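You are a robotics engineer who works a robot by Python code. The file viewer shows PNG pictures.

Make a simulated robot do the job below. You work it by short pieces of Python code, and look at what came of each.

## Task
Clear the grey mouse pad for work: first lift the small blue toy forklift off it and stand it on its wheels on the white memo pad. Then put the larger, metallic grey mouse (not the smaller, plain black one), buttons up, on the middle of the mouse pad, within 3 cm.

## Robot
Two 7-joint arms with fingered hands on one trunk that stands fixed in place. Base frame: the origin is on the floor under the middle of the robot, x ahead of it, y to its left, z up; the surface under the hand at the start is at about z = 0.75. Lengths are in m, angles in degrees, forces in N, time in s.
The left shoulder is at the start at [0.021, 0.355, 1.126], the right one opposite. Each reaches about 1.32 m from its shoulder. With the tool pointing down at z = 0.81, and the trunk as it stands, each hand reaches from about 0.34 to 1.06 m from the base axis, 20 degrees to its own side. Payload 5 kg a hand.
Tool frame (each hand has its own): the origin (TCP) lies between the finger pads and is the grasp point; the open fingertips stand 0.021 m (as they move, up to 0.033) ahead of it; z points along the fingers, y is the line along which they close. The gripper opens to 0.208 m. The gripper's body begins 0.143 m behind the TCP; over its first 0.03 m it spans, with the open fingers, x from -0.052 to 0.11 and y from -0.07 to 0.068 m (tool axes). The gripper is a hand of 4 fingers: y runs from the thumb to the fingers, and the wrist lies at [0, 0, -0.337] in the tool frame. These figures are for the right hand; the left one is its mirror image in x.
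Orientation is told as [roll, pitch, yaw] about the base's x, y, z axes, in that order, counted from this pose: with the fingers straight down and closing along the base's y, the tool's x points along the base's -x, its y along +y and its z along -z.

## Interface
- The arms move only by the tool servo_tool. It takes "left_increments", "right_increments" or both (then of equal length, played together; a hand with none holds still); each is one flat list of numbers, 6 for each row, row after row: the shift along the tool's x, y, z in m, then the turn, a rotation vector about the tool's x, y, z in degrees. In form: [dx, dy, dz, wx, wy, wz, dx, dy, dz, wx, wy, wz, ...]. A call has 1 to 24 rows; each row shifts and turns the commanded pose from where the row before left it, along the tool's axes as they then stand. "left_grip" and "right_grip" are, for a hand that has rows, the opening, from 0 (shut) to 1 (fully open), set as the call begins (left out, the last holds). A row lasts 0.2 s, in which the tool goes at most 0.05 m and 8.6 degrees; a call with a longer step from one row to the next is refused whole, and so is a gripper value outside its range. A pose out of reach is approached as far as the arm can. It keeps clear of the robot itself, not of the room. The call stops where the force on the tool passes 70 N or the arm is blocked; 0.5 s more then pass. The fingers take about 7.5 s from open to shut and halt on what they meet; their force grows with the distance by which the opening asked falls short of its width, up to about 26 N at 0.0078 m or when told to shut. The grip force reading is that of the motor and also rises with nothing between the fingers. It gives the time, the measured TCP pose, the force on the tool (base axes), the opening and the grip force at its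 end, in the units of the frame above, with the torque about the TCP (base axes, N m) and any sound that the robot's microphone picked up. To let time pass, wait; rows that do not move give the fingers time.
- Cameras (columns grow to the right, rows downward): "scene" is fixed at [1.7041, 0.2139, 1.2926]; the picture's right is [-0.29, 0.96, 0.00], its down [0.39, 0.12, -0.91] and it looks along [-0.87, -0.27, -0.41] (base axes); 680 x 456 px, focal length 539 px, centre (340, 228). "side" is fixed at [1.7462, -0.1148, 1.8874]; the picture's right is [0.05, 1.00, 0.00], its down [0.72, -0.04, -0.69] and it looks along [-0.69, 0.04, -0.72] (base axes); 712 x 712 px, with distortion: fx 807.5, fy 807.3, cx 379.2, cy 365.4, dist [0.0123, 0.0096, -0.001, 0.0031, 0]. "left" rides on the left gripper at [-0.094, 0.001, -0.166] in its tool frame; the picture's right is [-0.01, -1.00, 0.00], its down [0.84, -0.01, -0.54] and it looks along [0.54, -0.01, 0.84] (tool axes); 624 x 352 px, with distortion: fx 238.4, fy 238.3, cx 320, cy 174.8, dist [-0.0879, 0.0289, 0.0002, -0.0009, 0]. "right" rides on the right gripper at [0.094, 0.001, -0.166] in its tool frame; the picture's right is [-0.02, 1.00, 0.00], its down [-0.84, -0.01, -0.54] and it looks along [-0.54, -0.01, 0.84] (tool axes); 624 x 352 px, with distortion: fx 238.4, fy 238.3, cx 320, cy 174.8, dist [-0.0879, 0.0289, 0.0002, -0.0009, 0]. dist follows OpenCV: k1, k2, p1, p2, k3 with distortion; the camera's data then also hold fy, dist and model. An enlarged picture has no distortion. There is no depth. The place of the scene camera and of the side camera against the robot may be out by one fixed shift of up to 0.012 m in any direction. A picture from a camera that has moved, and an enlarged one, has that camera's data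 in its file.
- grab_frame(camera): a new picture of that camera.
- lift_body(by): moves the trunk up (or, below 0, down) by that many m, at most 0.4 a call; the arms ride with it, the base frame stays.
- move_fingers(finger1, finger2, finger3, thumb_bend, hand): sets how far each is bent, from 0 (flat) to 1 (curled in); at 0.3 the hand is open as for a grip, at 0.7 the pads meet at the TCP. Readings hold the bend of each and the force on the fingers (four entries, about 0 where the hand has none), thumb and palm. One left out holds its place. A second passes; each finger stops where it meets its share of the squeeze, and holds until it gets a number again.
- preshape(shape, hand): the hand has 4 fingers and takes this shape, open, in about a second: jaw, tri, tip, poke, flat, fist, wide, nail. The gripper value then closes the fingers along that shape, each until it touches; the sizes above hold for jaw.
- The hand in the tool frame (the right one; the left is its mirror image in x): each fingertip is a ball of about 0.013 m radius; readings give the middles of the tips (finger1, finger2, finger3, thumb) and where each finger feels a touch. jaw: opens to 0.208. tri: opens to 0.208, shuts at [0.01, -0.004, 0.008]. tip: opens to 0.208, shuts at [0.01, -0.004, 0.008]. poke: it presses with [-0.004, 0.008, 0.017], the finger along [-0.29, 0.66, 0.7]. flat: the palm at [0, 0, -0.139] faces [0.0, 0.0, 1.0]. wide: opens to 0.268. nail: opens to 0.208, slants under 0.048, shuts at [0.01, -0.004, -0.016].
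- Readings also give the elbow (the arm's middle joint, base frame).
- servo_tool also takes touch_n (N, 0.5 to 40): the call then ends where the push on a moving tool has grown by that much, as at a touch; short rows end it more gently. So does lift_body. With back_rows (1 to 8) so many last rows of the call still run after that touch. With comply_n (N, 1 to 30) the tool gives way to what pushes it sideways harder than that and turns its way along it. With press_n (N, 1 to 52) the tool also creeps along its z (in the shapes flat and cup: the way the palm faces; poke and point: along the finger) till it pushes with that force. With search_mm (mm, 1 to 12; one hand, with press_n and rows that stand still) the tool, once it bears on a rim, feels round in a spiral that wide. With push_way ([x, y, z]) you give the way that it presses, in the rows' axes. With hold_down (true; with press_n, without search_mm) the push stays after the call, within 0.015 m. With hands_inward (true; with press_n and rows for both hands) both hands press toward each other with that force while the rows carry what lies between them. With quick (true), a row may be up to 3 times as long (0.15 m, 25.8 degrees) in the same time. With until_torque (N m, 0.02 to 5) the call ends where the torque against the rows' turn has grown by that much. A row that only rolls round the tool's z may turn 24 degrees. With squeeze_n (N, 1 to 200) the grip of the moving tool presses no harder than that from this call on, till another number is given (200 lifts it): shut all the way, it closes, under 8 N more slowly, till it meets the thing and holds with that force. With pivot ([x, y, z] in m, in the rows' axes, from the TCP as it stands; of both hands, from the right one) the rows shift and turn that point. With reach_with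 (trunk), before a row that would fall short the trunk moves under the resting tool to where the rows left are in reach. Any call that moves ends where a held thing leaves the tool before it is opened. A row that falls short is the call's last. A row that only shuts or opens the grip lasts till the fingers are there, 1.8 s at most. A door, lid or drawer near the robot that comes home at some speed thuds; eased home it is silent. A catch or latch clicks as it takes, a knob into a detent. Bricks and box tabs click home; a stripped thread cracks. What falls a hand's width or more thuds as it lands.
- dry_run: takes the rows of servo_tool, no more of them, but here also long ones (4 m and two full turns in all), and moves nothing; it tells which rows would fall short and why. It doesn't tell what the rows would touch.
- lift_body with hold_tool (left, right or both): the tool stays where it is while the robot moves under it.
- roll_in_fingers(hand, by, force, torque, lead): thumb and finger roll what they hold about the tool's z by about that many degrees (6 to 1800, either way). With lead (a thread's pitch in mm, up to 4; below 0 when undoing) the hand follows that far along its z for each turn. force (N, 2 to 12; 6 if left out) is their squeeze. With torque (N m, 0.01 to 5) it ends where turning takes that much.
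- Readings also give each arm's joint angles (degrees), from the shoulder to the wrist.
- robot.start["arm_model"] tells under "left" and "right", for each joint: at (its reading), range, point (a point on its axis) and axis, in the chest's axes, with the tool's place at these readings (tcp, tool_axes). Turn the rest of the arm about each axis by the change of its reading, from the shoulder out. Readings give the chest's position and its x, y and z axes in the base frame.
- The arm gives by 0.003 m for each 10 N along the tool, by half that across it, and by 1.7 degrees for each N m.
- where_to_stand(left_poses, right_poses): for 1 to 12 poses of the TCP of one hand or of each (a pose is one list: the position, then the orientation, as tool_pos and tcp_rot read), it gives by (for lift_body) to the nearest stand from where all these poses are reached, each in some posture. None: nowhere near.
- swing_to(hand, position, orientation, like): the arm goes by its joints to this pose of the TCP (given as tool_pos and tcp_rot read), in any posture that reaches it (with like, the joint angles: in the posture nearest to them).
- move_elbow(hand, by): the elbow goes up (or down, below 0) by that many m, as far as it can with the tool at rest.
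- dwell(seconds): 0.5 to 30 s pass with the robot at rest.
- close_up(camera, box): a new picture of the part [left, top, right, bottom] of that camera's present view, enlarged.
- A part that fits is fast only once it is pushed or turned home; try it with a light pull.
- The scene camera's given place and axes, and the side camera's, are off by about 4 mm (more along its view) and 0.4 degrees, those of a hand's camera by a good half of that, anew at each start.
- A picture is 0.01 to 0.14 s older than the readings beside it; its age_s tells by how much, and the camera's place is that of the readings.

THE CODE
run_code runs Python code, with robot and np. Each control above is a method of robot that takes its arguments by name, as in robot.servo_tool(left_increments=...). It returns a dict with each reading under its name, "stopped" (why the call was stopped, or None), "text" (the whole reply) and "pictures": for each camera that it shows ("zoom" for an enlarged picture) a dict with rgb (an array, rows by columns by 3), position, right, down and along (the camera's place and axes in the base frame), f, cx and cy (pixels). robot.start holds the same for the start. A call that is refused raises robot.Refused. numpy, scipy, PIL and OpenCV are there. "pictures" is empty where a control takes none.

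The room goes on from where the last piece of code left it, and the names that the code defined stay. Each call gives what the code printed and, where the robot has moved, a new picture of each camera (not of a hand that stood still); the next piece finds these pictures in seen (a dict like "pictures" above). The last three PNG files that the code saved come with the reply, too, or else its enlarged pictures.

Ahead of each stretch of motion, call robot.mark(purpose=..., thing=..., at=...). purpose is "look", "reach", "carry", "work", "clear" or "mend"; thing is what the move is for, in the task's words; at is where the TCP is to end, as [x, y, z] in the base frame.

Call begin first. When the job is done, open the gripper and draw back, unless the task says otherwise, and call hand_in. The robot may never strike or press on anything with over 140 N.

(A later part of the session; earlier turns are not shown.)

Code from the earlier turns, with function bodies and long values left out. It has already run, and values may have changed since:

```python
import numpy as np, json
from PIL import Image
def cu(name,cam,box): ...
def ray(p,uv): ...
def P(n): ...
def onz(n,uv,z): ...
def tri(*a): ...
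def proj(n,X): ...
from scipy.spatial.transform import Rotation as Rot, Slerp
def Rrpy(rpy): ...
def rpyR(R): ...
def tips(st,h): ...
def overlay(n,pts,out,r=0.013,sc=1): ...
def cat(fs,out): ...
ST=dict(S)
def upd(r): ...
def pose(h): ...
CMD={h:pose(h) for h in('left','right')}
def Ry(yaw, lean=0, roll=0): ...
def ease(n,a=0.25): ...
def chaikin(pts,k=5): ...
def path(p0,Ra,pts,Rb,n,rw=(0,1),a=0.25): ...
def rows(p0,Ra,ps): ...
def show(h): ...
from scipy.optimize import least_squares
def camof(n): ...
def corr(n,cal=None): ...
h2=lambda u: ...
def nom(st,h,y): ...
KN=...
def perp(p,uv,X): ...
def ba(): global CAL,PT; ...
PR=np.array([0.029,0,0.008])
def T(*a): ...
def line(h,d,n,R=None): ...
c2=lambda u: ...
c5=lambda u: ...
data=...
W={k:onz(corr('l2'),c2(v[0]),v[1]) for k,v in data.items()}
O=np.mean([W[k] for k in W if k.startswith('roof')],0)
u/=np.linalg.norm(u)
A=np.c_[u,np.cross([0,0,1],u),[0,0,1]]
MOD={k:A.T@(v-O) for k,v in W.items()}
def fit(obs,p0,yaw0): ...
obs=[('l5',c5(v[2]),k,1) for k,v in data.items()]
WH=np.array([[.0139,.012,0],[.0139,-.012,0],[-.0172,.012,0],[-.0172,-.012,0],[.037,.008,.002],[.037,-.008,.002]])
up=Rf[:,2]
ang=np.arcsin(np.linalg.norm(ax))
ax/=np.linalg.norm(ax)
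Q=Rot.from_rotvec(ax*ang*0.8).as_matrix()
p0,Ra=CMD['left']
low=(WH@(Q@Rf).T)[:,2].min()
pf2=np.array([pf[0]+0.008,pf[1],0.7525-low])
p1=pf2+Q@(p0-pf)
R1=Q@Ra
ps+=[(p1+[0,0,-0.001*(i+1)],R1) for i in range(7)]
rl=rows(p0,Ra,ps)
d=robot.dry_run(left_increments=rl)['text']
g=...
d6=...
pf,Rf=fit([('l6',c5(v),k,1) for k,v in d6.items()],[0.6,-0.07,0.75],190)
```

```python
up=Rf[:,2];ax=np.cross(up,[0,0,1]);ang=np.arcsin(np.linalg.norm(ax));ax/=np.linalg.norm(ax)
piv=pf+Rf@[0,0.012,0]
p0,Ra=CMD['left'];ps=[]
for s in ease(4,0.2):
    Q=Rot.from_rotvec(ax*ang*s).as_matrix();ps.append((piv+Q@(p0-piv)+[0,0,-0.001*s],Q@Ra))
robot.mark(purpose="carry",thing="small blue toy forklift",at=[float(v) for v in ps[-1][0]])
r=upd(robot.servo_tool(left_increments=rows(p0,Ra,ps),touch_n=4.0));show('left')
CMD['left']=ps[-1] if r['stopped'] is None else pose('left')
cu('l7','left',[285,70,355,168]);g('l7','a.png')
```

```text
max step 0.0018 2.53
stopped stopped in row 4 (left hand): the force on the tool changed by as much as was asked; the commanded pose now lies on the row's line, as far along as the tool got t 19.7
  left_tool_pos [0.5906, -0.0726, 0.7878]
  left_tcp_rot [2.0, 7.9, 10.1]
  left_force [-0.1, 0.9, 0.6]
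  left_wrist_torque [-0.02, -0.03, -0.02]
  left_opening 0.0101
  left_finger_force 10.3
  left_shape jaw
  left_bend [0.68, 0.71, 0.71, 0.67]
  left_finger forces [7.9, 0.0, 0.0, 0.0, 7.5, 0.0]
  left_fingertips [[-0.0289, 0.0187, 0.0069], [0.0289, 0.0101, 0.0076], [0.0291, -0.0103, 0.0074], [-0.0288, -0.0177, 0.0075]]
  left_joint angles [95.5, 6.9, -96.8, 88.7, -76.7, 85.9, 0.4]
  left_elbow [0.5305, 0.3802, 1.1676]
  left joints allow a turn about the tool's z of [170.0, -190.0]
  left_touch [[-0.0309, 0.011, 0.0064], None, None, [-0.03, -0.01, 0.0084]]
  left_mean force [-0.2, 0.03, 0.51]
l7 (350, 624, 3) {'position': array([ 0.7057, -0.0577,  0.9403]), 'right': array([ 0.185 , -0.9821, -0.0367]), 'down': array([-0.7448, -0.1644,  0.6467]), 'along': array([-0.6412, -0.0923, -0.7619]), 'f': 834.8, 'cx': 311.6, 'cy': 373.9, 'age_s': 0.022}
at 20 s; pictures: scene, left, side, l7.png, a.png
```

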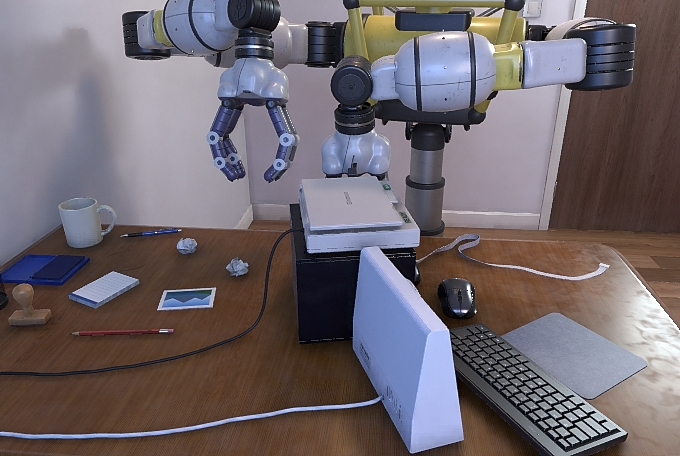

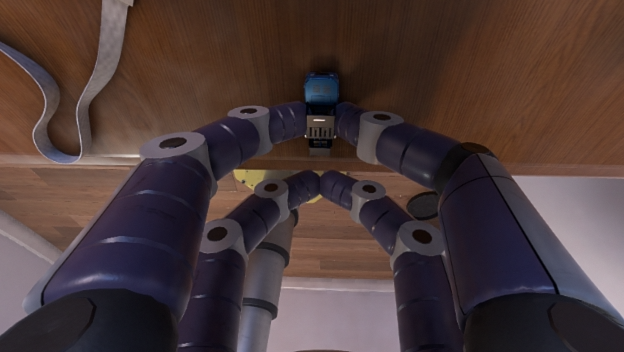

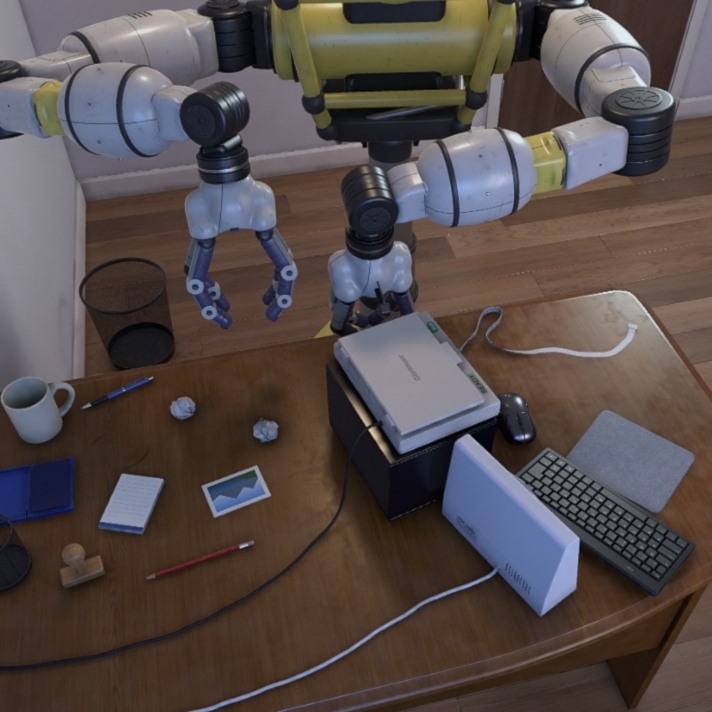

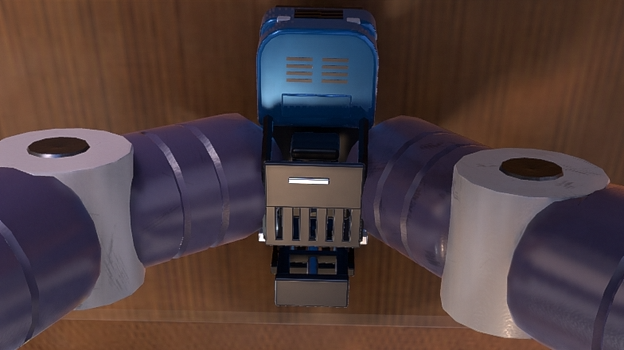

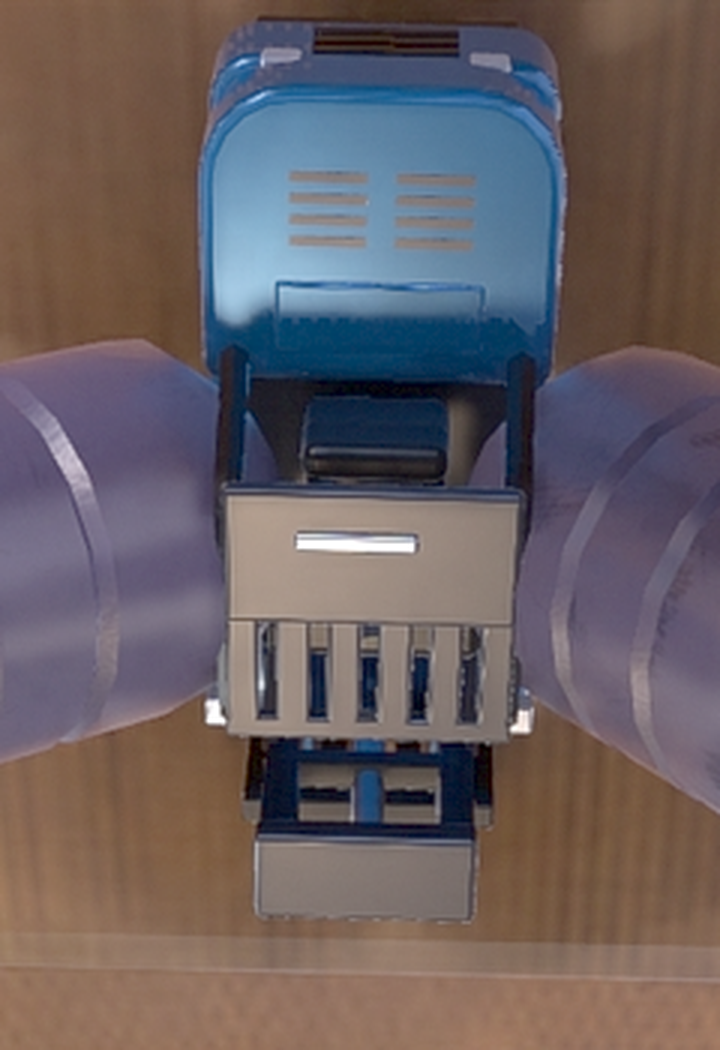

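```python
robot.mark(purpose="clear",thing="small blue toy forklift",at=[0.585,-0.07,0.86])
r=upd(robot.servo_tool(left_increments=[0]*6,left_grip=0.22));show('left')
cu('l8','left',[285,70,355,168]);g('l8','a.png')
cu('sd_m2','side',[485,380,550,455]);cu('sc_m2','scene',[425,272,490,325])
for n in('sd_m2','sc_m2'): Image.open(n+'.png').point(lambda v:min(255,int(255*(v/255)**0.55))).save(n+'g.png')
cat(['sd_m2g.png','sc_m2g.png'],'b.png');g('l8','a.png')
```

```text
stopped None t 21.2
  left_tool_pos [0.5892, -0.0743, 0.7869]
  left_tcp_rot [2.4, 7.9, 10.1]
  left_force [0.1, 0.4, 0.1]
  left_wrist_torque [-0.02, 0.01, 0.03]
  left_opening 0.0471
  left_finger_force 0.0
  left_shape jaw
  left_bend [0.61, 0.61, 0.61, 0.61]
  left_finger forces [0.0, 0.1, 0.0, 0.1, 0.1, 0.1]
  left_fingertips [[-0.0286, 0.0363, 0.0083], [0.029, 0.0361, 0.0078], [0.0289, -0.0353, 0.008], [-0.0294, -0.0362, 0.0078]]
  left_joint angles [95.5, 6.5, -97.0, 88.3, -76.6, 86.2, 0.5]
  left_elbow [0.5304, 0.3759, 1.1667]
  left joints allow a turn about the tool's z of [170.0, -190.0]
  left_touch [[-0.0309, 0.011, 0.0064], None, None, [-0.03, -0.01, 0.0084]]
  left_mean force [0.19, 0.22, 0.71]
l8 (350, 624, 3) {'position': array([ 0.7044, -0.0588,  0.9392]), 'right': array([ 0.1846, -0.9817, -0.0455]), 'down': array([-0.7433, -0.1697,  0.6472]), 'along': array([-0.6431, -0.0856, -0.761 ]), 'f': 834.8, 'cx': 311.6, 'cy': 373.9, 'age_s': 0.043}
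sd_m2 (712, 712, 3) {'position': array([ 1.7462, -0.1148,  1.8874]), 'right': array([0.0524, 0.9986, 0.    ]), 'down': array([ 0.7218, -0.0379, -0.6911]), 'along': array([-0.6901,  0.0362, -0.7228]), 'f': 7676.0, 'cx': -956.0, 'cy': -139.2, 'age_s': 0.121}
sc_m2 (456, 680, 3) {'position': array([1.7041, 0.2139, 1.2926]), 'right': array([-0.2927,  0.9562,  0.    ]), 'down': array([ 0.3942,  0.1207, -0.911 ]), 'along': array([-0.8711, -0.2667, -0.4123]), 'f': 4639.4, 'cx': -670.9, 'cy': -378.6, 'age_s': 0.071}
at 21 s; pictures: scene, left, side, sc_m2g.png, b.png, a.png
```

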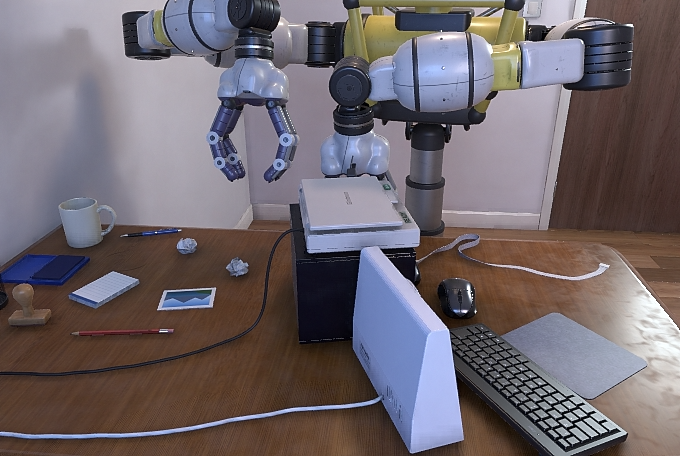

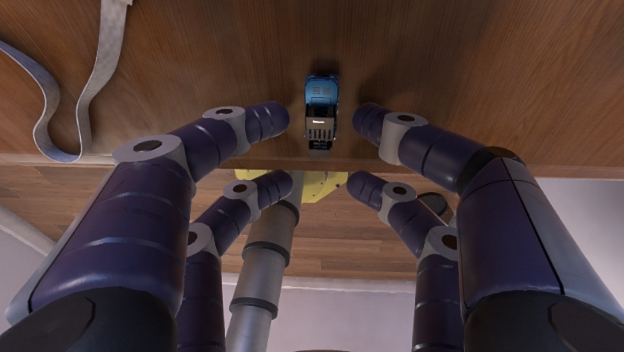

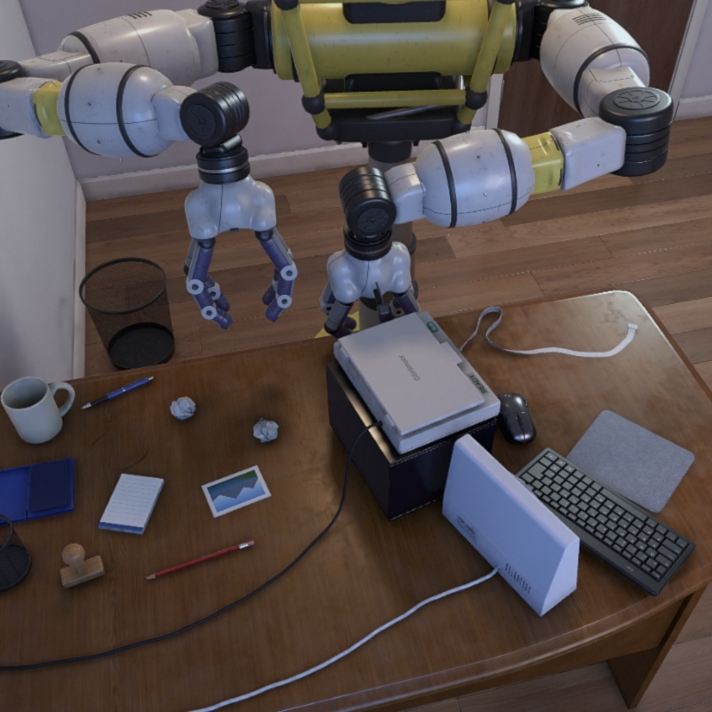

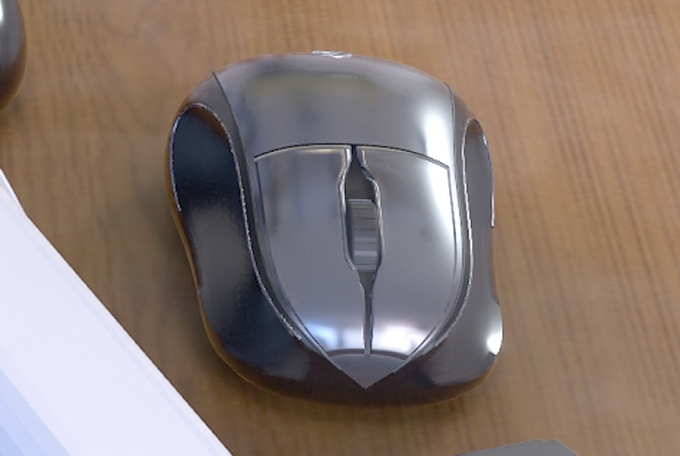

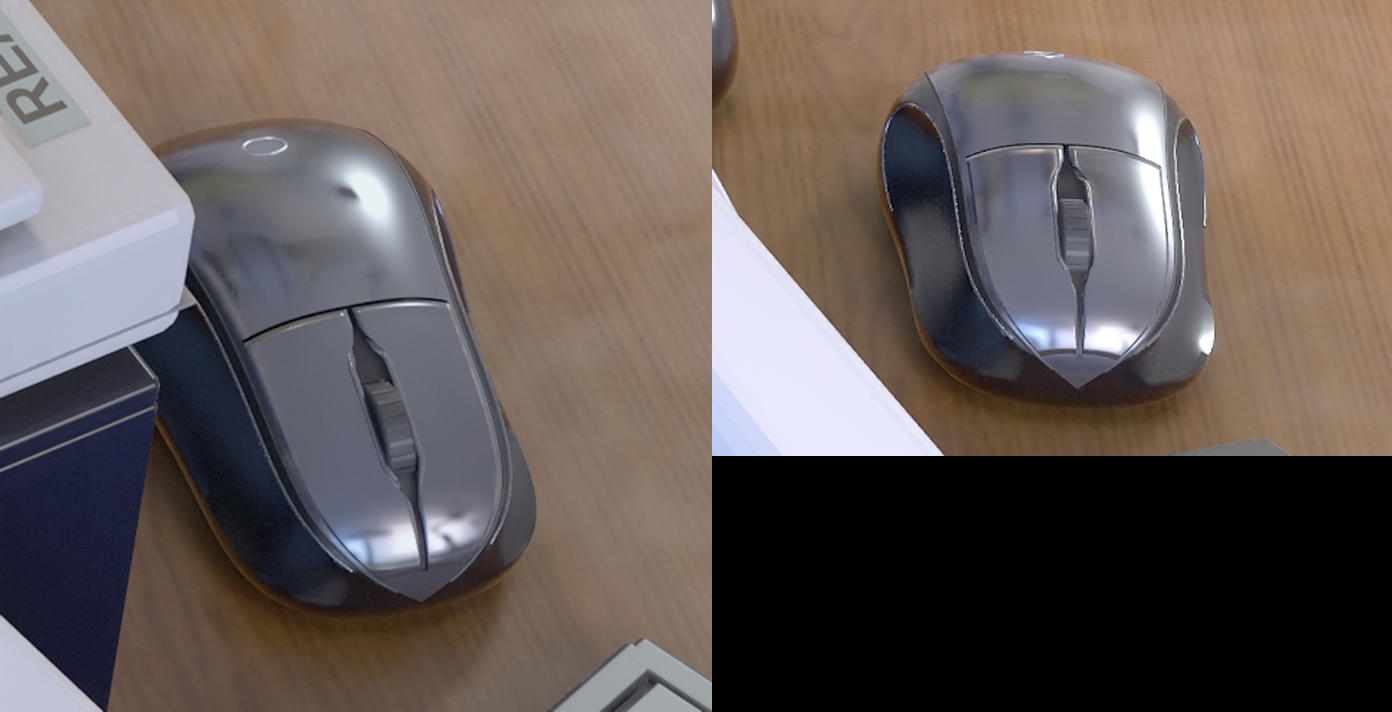

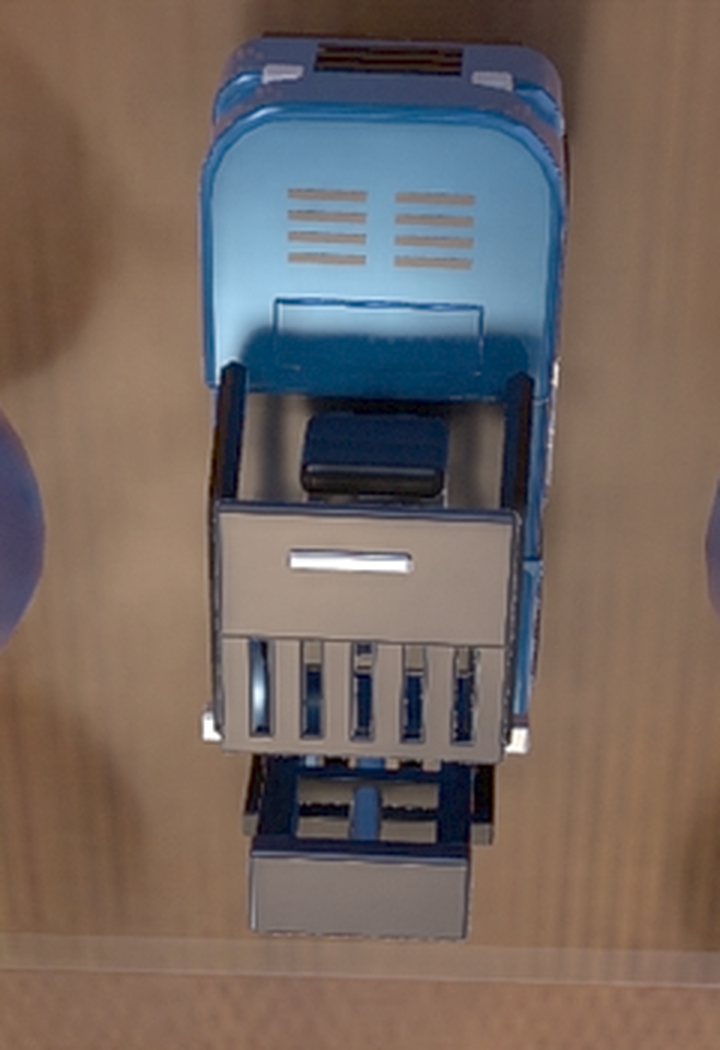

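```python
d8={'roofRL':(214,508),'roofRR':(519,516),'roofFL':(221,752),'roofFR':(503,762),'mastFL':(251,932),'mastFR':(467,937),'mastRL':(250,853),'mastRR':(470,857),
'gTL':(287,193),'gTR':(476,200),'gBL':(287,258),'gBR':(472,264),'lampL':(283,73),'lampR':(493,79),'bumpL':(263,33),'bumpR':(520,39)}
pf,Rf=fit([('l8',c5(v),k,1) for k,v in d8.items()],[0.6,-0.07,0.75],190)
from scipy.optimize import fsolve
def finger(yt):
    def fk(q):
        a=np.array([q[0],q[0]-q[1],q[0]-1.7*q[1]]);L=np.array([.078,.055,.032])
        return np.c_[.049+np.r_[0,np.cumsum(L*np.sin(a))],-.14+np.r_[0,np.cumsum(L*np.cos(a))]]
    return fk(fsolve(lambda q:fk(q)[-1]-[yt,.008],[.5,.6]))
print(finger(.117),finger(.033))
def handpts(h,op):
    f=finger(op/2+.013);o=[]
    for sx in(-.04,.04):
        for sy in(-1,1):
            for i in range(3):
                for t in np.linspace(0,1,5):
                    y,z=f[i]*(1-t)+f[i+1]*t;o.append([sx,sy*y,z,.0145])
            for z in(-.15,-.18,-.21):o.append([sx,sy*.058,z,.02])
    o.append([.098*(1 if h=='right' else -1),0,-.17,.022])
    return np.array(o)
e1=np.array([np.cos(np.radians(24)),np.sin(np.radians(24)),0]);e2=np.array([-e1[1],e1[0],0])
def dbox(X,c,lo,hi,E):
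    l=(X-c)@E;d=np.maximum(lo-l,l-hi);return np.linalg.norm(np.maximum(d,0),axis=1)+np.minimum(d.max(1),0)
EB=np.c_[e1,e2,[0,0,1]];EK=Rot.from_euler('z',45,degrees=True).as_matrix()
def clear(h,p,R,op):
    hp=handpts(h,op);X=p+hp[:,:3]@R.T
    return [round(float((d-hp[:,3]).min()),3) for d in(dbox(X,np.array([.934,.110,0]),[-.24,-.195,.75],[0,0,.91],EB),dbox(X,np.array([.931,.114,0]),[-.24,-.185,.91],[0,0,.96],EB),dbox(X,np.array([.891,.221,0]),[0,-.12,.75],[.29,0,.775],EK))]
MO=np.array([0.814,0.174,0]);RM=Ry(11.3,0)
hovM=MO+RM[:,1]*0.045+[0,0,0.87]
p0,Ra=CMD['left']=pose('left')
psL=path(p0,Ra,[p0+[0,0,0.06],[0.58,-0.02,0.89],[0.59,0.17,0.89],[0.72,0.215,0.89],hovM],RM,22,rw=(0.03,0.3),a=0.2)
rl=rows(p0,Ra,psL)
print([clear('left',p,R,min(.13,.047+.0056*(i+1))) for i,(p,R) in enumerate(psL)])
yawf=Rot.from_matrix(Rf).as_euler('xyz',degrees=True)[2]+180
RRm=Ry(yawf,15);q0,Rq=CMD['right']
gR=np.array([pf[0],pf[1],0.777])-RRm@PR
psR=[(q0,Rq)]*4+path(q0,Rq,[gR+[0,-0.03,0.11],gR+[0,0,0.045]],RRm,18)
rr=rows(q0,Rq,psR);print(gR,[clear('right',p,R,.057) for p,R in psR])
print(robot.dry_run(left_increments=rl,right_increments=rr)['text'])
```

```text
pos [ 0.6151 -0.066   0.7508] rpy [  -0.3048    0.2291 -170.3155] rms 0.00025917602641318936
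[[ 0.049  -0.14  ]
 [ 0.0923 -0.0751]
 [ 0.1112 -0.0235]
 [ 0.117   0.008 ]] [[ 0.049  -0.14  ]
 [ 0.0742 -0.0662]
 [ 0.056  -0.0143]
 [ 0.033   0.008 ]]
max step 0.0283 1.7
[[0.029, 0.012, 0.336], [0.039, 0.012, 0.338], [0.057, 0.019, 0.342], [0.08, 0.038, 0.343], [0.086, 0.058, 0.341], [0.092, 0.07, 0.334], [0.083, 0.078, 0.321], [0.072, 0.074, 0.309], [0.064, 0.063, 0.299], [0.059, 0.055, 0.29], [0.06, 0.053, 0.281], [0.065, 0.057, 0.271], [0.072, 0.064, 0.258], [0.077, 0.07, 0.234], [0.075, 0.069, 0.209], [0.071, 0.066, 0.185], [0.066, 0.061, 0.161], [0.059, 0.053, 0.14], [0.051, 0.045, 0.122], [0.044, 0.038, 0.11], [0.04, 0.034, 0.102], [0.038, 0.032, 0.099]]
max step 0.0191 0.02
[ 0.6407 -0.0617  0.7922] [[0.122, 0.12, 0.488], [0.122, 0.12, 0.488], [0.122, 0.12, 0.488], [0.122, 0.12, 0.488], [0.12, 0.118, 0.486], [0.116, 0.114, 0.48], [0.111, 0.109, 0.471], [0.104, 0.103, 0.46], [0.098, 0.096, 0.448], [0.091, 0.09, 0.435], [0.084, 0.083, 0.423], [0.078, 0.077, 0.41], [0.071, 0.07, 0.398], [0.065, 0.064, 0.385], [0.058, 0.057, 0.372], [0.052, 0.051, 0.359], [0.046, 0.045, 0.345], [0.041, 0.042, 0.332], [0.038, 0.041, 0.322], [0.036, 0.043, 0.316], [0.034, 0.044, 0.311], [0.034, 0.045, 0.309]]
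every row is in reach
left fingertips at the last pose, as now bent (base frame): [[0.828, 0.258, 0.862], [0.771, 0.247, 0.862], [0.785, 0.178, 0.862], [0.842, 0.188, 0.862]]
right fingertips at the last pose, as now bent (base frame): [[0.609, -0.024, 0.823], [0.664, -0.015, 0.838], [0.678, -0.096, 0.838], [0.623, -0.106, 0.822]]
at 21 s; pictures: scene, side
```

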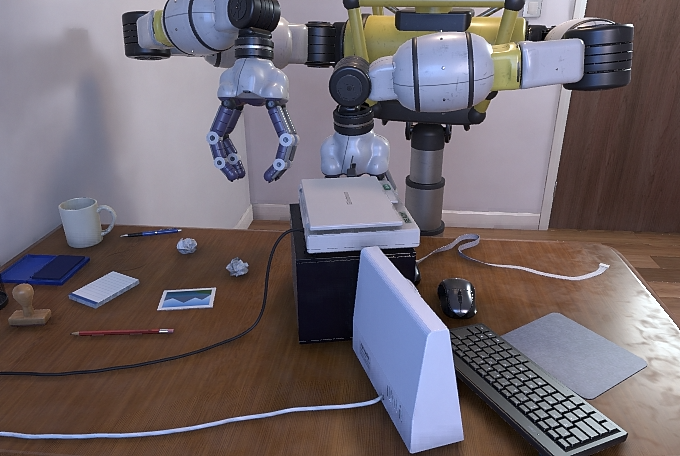

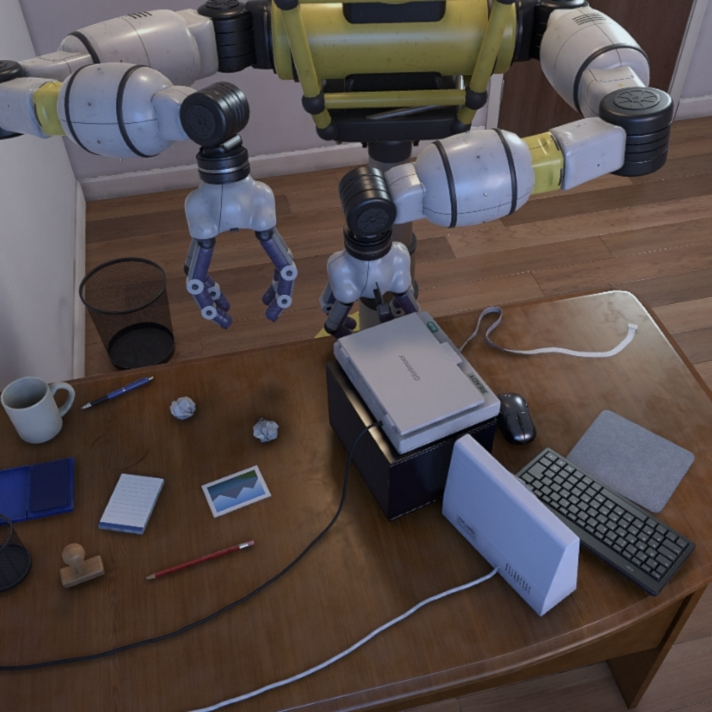

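```python
print('wall',[onz('side0',uv,0) for uv in [(88,205),(84,300),(85,370)]],onz('scene0',(252,222),0))
robot.mark(purpose="reach",thing="small blue toy forklift",at=[float(v) for v in gR])
r=upd(robot.servo_tool(left_increments=rl,right_increments=rr,left_grip=0.63,right_grip=0.22))
if r['stopped'] is None: CMD['left']=psL[-1];CMD['right']=psR[-1]
print(r['text']);ST9=dict(ST)
cu('r9','right',[255,50,385,150]);Image.open('r9.png').point(lambda v:min(255,int(255*(v/255)**0.7))).resize((1248,700),Image.LANCZOS).save('r9.png')
cu('r9f','right',[285,50,355,135]);g('r9f','r9f.png',(170,0,450,350))
```

```text
wall [array([-1.0002, -1.1355, -0.    ]), array([-0.4264, -1.0383,  0.    ]), array([-0.0845, -0.9676,  0.    ])] [-0.9563 -1.1492  0.    ]
time: 25.9
left_tool_pos: [0.8069, 0.2169, 0.8702]
left_tcp_rot: [0.0, 0.2, 11.0]
left_force: [-0.6, -0.9, -1.0]
left_wrist_torque: [0.0, 0.0, -0.02]
left_opening: 0.13
left_finger_force: 0.0
left_shape: jaw
left_bend: [0.45, 0.45, 0.45, 0.45]
left_finger forces: [0.0, 0.0, 0.0, 0.0, 0.1, 0.1]
left_fingertips: [[-0.0277, 0.0783, 0.0083], [0.0292, 0.0774, 0.0093], [0.0293, -0.0777, 0.0082], [-0.0282, -0.0778, 0.0073]]
left_joint angles: [99.5, 27.8, -95.5, 79.2, -81.6, 90.5, -27.9]
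left_elbow: [0.4821, 0.5605, 1.1992]
right_tool_pos: [0.6428, -0.0602, 0.8364]
right_tcp_rot: [0.2, -14.8, 9.6]
right_force: [0.4, 0.4, 0.0]
right_wrist_torque: [0.01, -0.03, 0.02]
right_opening: 0.0456
right_finger_force: 0.0
right_shape: jaw
right_bend: [0.61, 0.61, 0.61, 0.61]
right_finger forces: [0.0, 0.1, 0.0, 0.0, 0.0, 0.0]
right_fingertips: [[0.0286, 0.0349, 0.008], [-0.0292, 0.0351, 0.0083], [-0.0294, -0.0358, 0.0082], [0.0294, -0.0354, 0.0078]]
right_joint angles: [92.7, 25.8, -88.3, 112.8, -101.3, 88.3, 167.4]
right_elbow: [0.495, -0.5445, 1.148]
left joints allow a turn about the tool's z of: [140.0, -200.0]
right joints allow a turn about the tool's z of: [0.0, -340.0]
trunk travel left (down, up): [-0.504, 0.117]
chest position: [0.0022, -0.0006, 1.1269]
chest axes: [[1.0, 0.0001, -0.0045], [-0.0001, 1.0, 0.0], [0.0045, 0.0, 1.0]]
r9 (350, 624, 3) {'position': array([ 0.5096, -0.082 ,  0.9722]), 'right': array([-0.154 ,  0.988 ,  0.0073]), 'down': array([0.6702, 0.099 , 0.7356]), 'along': array([ 0.7261,  0.1182, -0.6774]), 'f': 804.7, 'cx': 311.4, 'cy': 434.0, 'age_s': 0.029}
r9f (350, 624, 3) {'position': array([ 0.5096, -0.082 ,  0.9722]), 'right': array([-0.154 ,  0.988 ,  0.0073]), 'down': array([0.6702, 0.099 , 0.7356]), 'along': array([ 0.7261,  0.1182, -0.6774]), 'f': 947.1, 'cx': 311.7, 'cy': 508.7, 'age_s': 0.029}
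at 26 s; pictures: scene, right, left, side, r9.png, r9f.png
```

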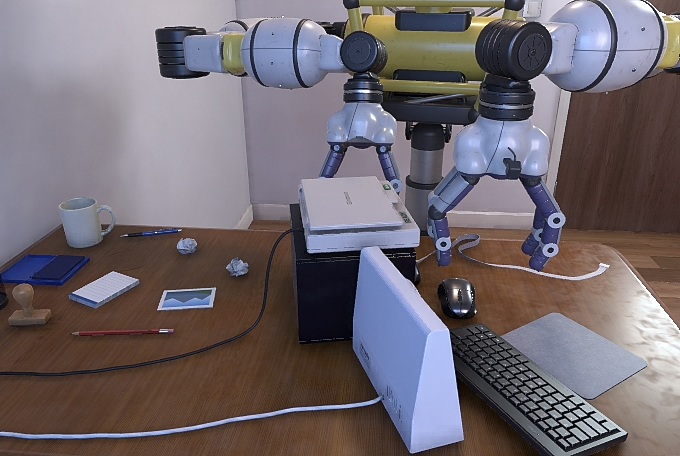

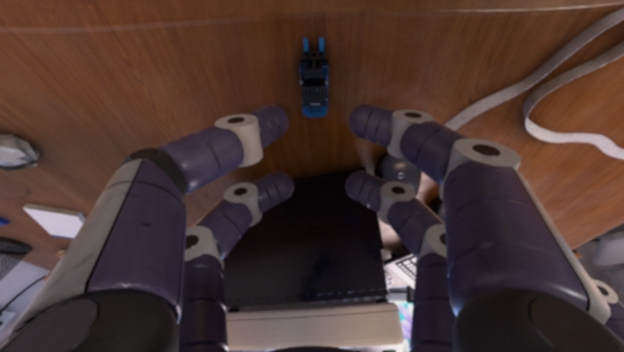

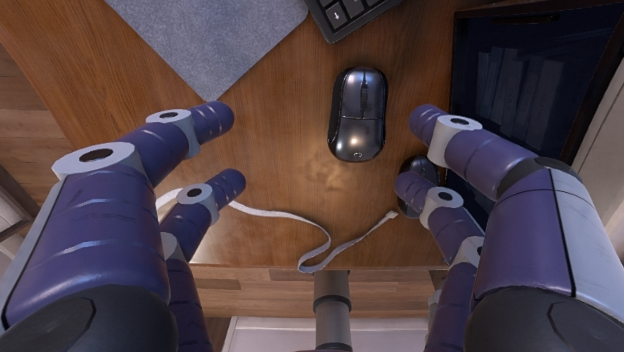

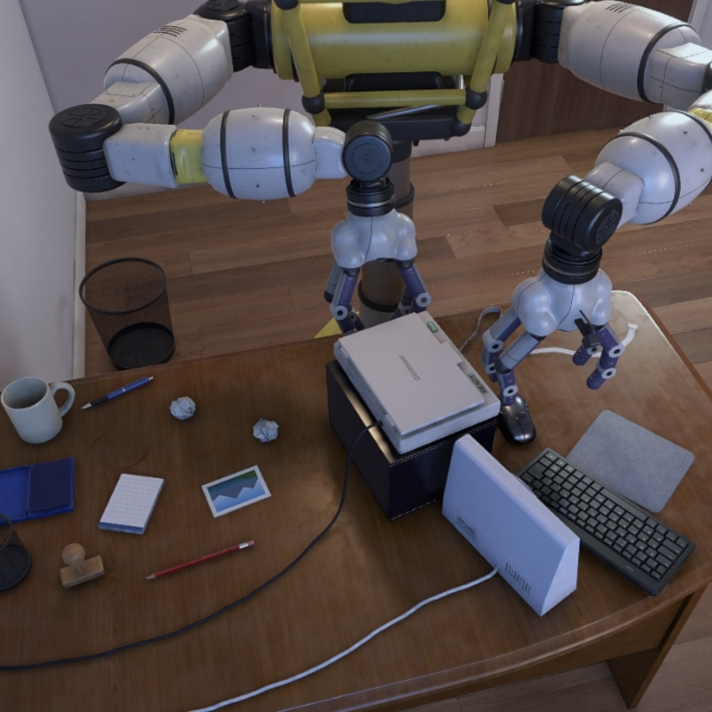

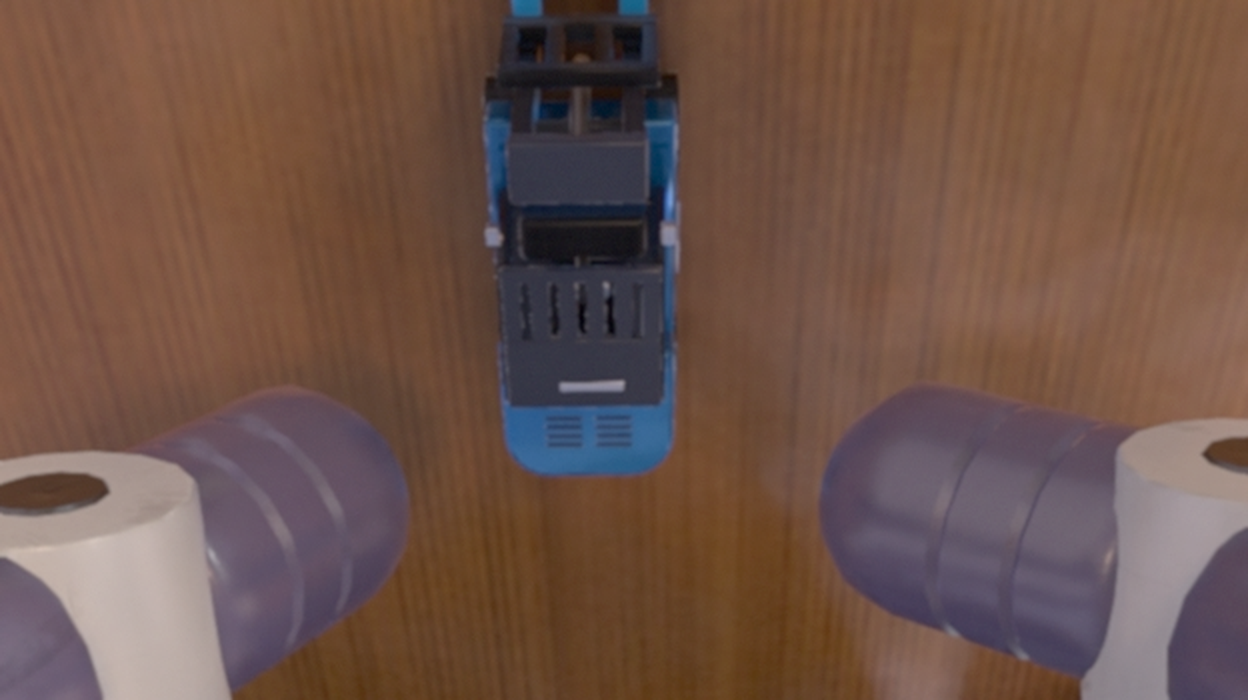

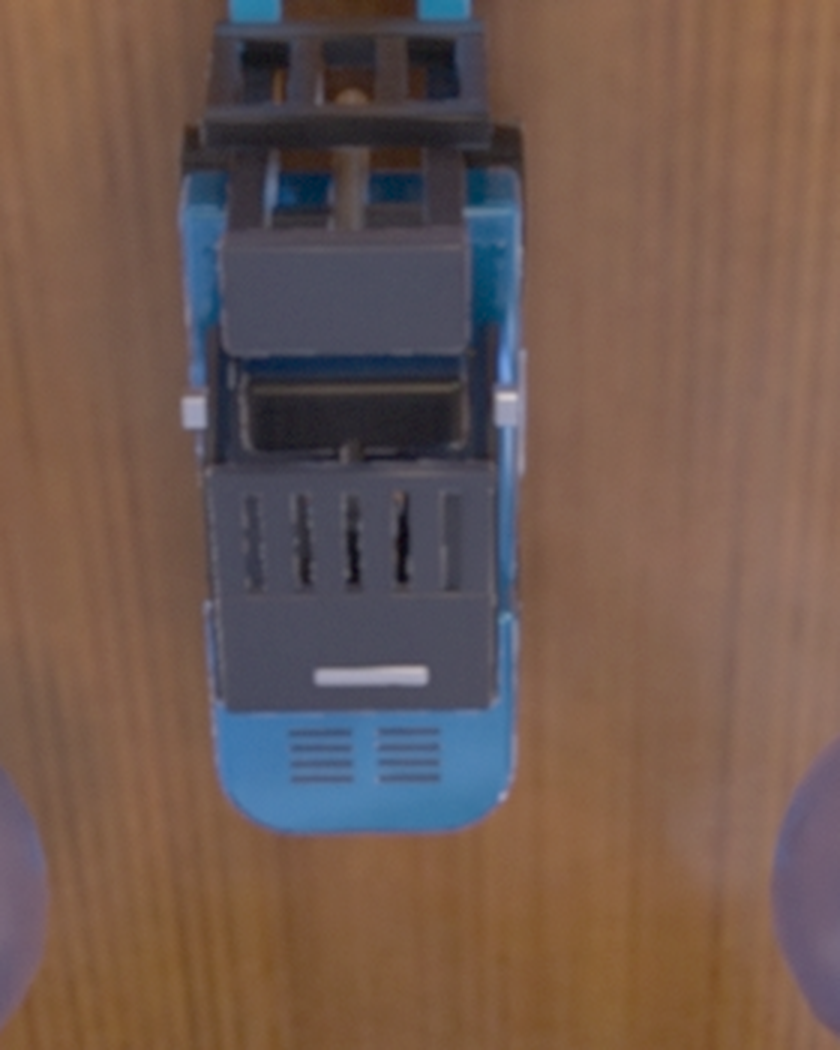

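```python
T9=nom(ST9,'right',.0353)
KN+=[('r9',h2((294,503)),T9[3]),('r9',h2((935,498)),T9[0])]
ba()
c9=lambda u:(u[0]/3+170,u[1]/3)
d9={'mastFR':(219,243),'mastFL':(470,240),'mastRR':(227,356),'mastRL':(468,353),'roofFR':(212,467),'roofFL':(498,463),'roofRR':(224,711),'roofRL':(497,708),'gBR':(290,733),'gBL':(440,731),'gTR':(292,780),'gTL':(440,778)}
pf9,Rf9=fit([('r9f',c9(v),k,1) for k,v in d9.items()],[0.6,-0.07,0.75],190)
roofc=np.mean([onz(corr('r9f'),c9(v),0.787) for k,v in d9.items() if k.startswith('roof')],0)
mid=(T9[0]+T9[3])/2
print('roof centre',roofc,pf9+Rf9@[0,0,.0368],'left cam said',pf,'mid',mid,'cmd',CMD['right'][0])
```

```text
cost 29.866599903035244 373
[[ 0.003  -0.005   0.0006]
 [-0.0009 -0.0032 -0.0022]
 [-0.0026  0.0026  0.0052]
 [ 0.0004  0.0039  0.0026]] [[ 0.0884  0.0979  0.444 ]
 [-0.0004 -0.1317  0.0073]
 [ 0.1671  0.1218 -0.2603]
 [ 0.2035  0.098  -0.3085]] [-0.002   0.0006  0.0034]
pos [ 0.617  -0.0685  0.7496] rpy [   0.161     0.5383 -170.2258] rms 0.0002206018904576036
roof centre [ 0.6164 -0.0684  0.787 ] [ 0.6167 -0.0685  0.7864] left cam said [ 0.6151 -0.066   0.7508] mid [ 0.6172 -0.0645  0.8213] cmd [ 0.6407 -0.0617  0.8372]
at 26 s; pictures: none, as the robot has not moved
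```

```python
q0,Rq=CMD['right'];q1=q0+np.array([0.6162,-0.0683,0.7768])-mid
ps=path(q0,Rq,[[q1[0],q1[1],q0[2]-0.02],q1],Rq,6)
r=upd(robot.servo_tool(right_increments=rows(q0,Rq,ps),right_grip=0.18));CMD['right']=ps[-1]
show('right');print(tips(ST,'right'));ST10=dict(ST)
cu('r10','right',[260,50,380,165]);Image.open('r10.png').point(lambda v:min(255,int(255*(v/255)**0.7))).resize((1248,700),Image.LANCZOS).save('r10.png')
```

```text
max step 0.0095 0.0
stopped None t 27.6
  right_tool_pos [0.64, -0.0649, 0.7943]
  right_tcp_rot [0.2, -14.8, 9.6]
  right_force [-1.0, -0.1, -0.3]
  right_wrist_torque [0.0, -0.08, 0.0]
  right_opening 0.0368
  right_finger_force 0.1
  right_shape jaw
  right_bend [0.63, 0.63, 0.63, 0.63]
  right_finger forces [0.1, 0.0, 0.0, 0.0, 0.0, 0.1]
  right_fingertips [[0.0289, 0.0304, 0.0074], [-0.0287, 0.0312, 0.0079], [-0.0283, -0.0305, 0.009], [0.0289, -0.0313, 0.009]]
  right_joint angles [90.4, 26.3, -91.0, 113.3, -104.6, 85.8, 168.0]
  right_elbow [0.4927, -0.5478, 1.1235]
  right_mean force [0.1, 0.09, 0.0]
  right joints allow a turn about the tool's z of [0.0, -340.0]
[[ 0.6092 -0.0392  0.7799]
 [ 0.6641 -0.0292  0.7941]
 [ 0.6744 -0.09    0.7927]
 [ 0.62   -0.1     0.7781]]
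r10 (350, 624, 3) {'position': array([ 0.5084, -0.0855,  0.9299]), 'right': array([-0.1546,  0.988 ,  0.0057]), 'down': array([0.6678, 0.1002, 0.7375]), 'along': array([ 0.728 ,  0.1178, -0.6754]), 'f': 703.0, 'cx': 311.7, 'cy': 378.9, 'age_s': 0.051}
at 28 s; pictures: scene, right, side, r10.png
```

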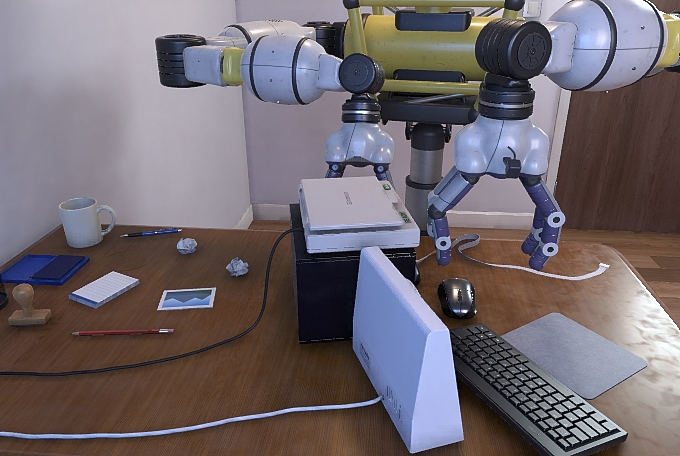

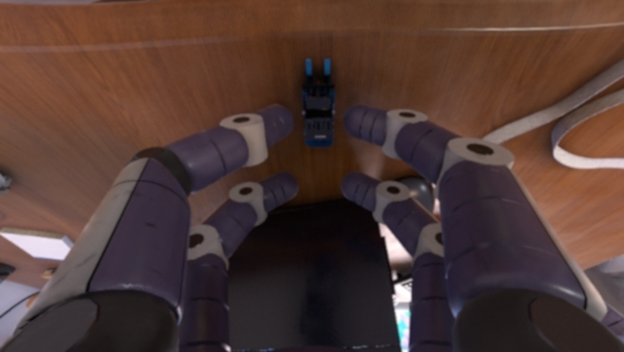

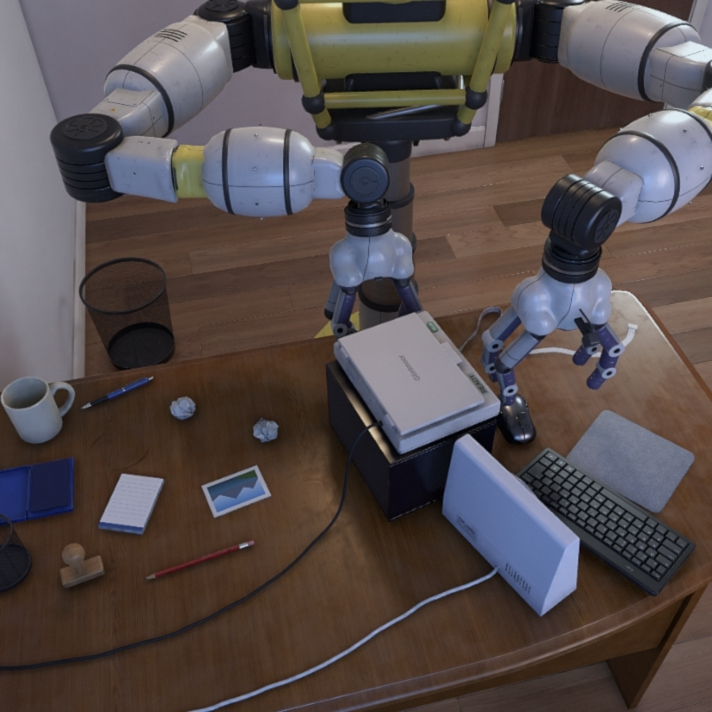

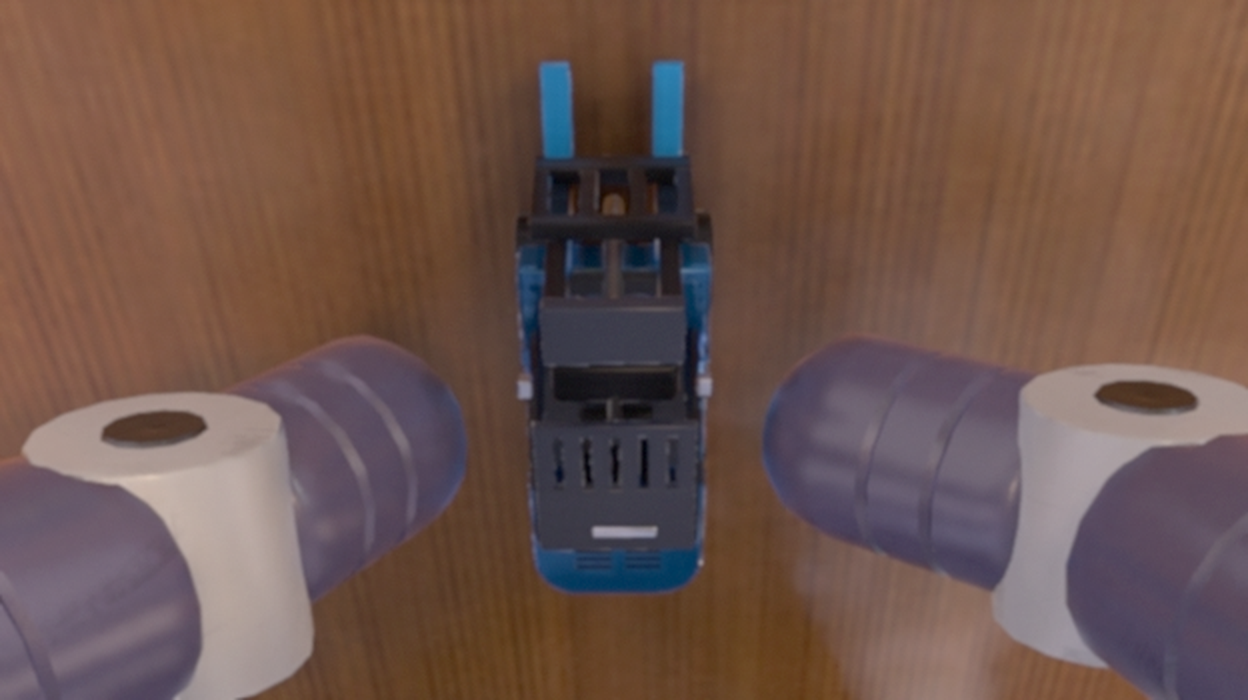

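```python
d10={'mastFR':(539,306),'mastFL':(687,305),'mastRR':(544,367),'mastRL':(684,366),'roofFR':(533,423),'roofFL':(700,421),'roofRR':(540,548),'roofRL':(696,547),'forkR':(540,64),'forkL':(684,63)}
pf10,Rf10=fit([('r10',h2(v),k,1) for k,v in d10.items()],[0.6,-0.07,0.75],190)
pc=corr('r10');Ac=np.c_[pc['right'],pc['down'],pc['along']];p9=corr('r9');A9=np.c_[p9['right'],p9['down'],p9['along']]
mid10=pc['position']+Ac@(A9.T@(mid-p9['position']))
err=pf10+Rf10@[-0.0005,0,0.0265]-mid10;print(mid10,err)
err=np.clip(err,-0.003,0.003)
ps=line('right',err,1);ps+=[ps[-1]]*9
r=upd(robot.servo_tool(right_increments=rows(*CMD['right'],ps),right_grip=0.0,squeeze_n=10));CMD['right']=ps[-1]
show('right');ST11=dict(ST)
cu('r11','right',[260,50,380,165]);Image.open('r11.png').point(lambda v:min(255,int(255*(v/255)**0.7))).resize((1248,700),Image.LANCZOS).save('r11.png')
```

```text
pos [ 0.6162 -0.0681  0.7522] rpy [   0.0239   -0.2758 -170.1649] rms 0.0002392274310379378
[ 0.6164 -0.0681  0.7792] [ 0.0004  0.0001 -0.0005]
max step 0.0007 0.0
stopped None t 31.1
  right_tool_pos [0.6416, -0.0643, 0.7935]
  right_tcp_rot [0.2, -14.8, 9.6]
  right_force [-0.7, 0.2, -0.1]
  right_wrist_torque [0.0, -0.02, -0.03]
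  right_opening 0.0088
  right_finger_force 9.5
  right_shape jaw
  right_bend [0.68, 0.71, 0.71, 0.68]
  right_finger forces [8.3, 0.1, 0.0, 0.1, 8.0, 0.0]
  right_fingertips [[0.0296, 0.019, 0.0083], [-0.0289, 0.0109, 0.0071], [-0.0295, -0.0092, 0.0086], [0.0287, -0.017, 0.0081]]
  right_joint angles [90.3, 26.3, -91.0, 113.2, -104.7, 85.7, 167.9]
  right_elbow [0.4967, -0.547, 1.1273]
  right_mean force [0.12, 0.13, 0.08]
  right joints allow a turn about the tool's z of [0.0, -340.0]
  right_touch [[0.0309, 0.0111, 0.0075], None, None, [0.0311, -0.0092, 0.0075]]
r11 (350, 624, 3) {'position': array([ 0.5099, -0.0855,  0.9294]), 'right': array([-0.1539,  0.9881,  0.008 ]), 'down': array([0.6697, 0.0984, 0.7361]), 'along': array([ 0.7265,  0.1186, -0.6768]), 'f': 703.0, 'cx': 311.7, 'cy': 378.9, 'age_s': 0.047}
at 31 s; pictures: scene, right, side, r11.png
```

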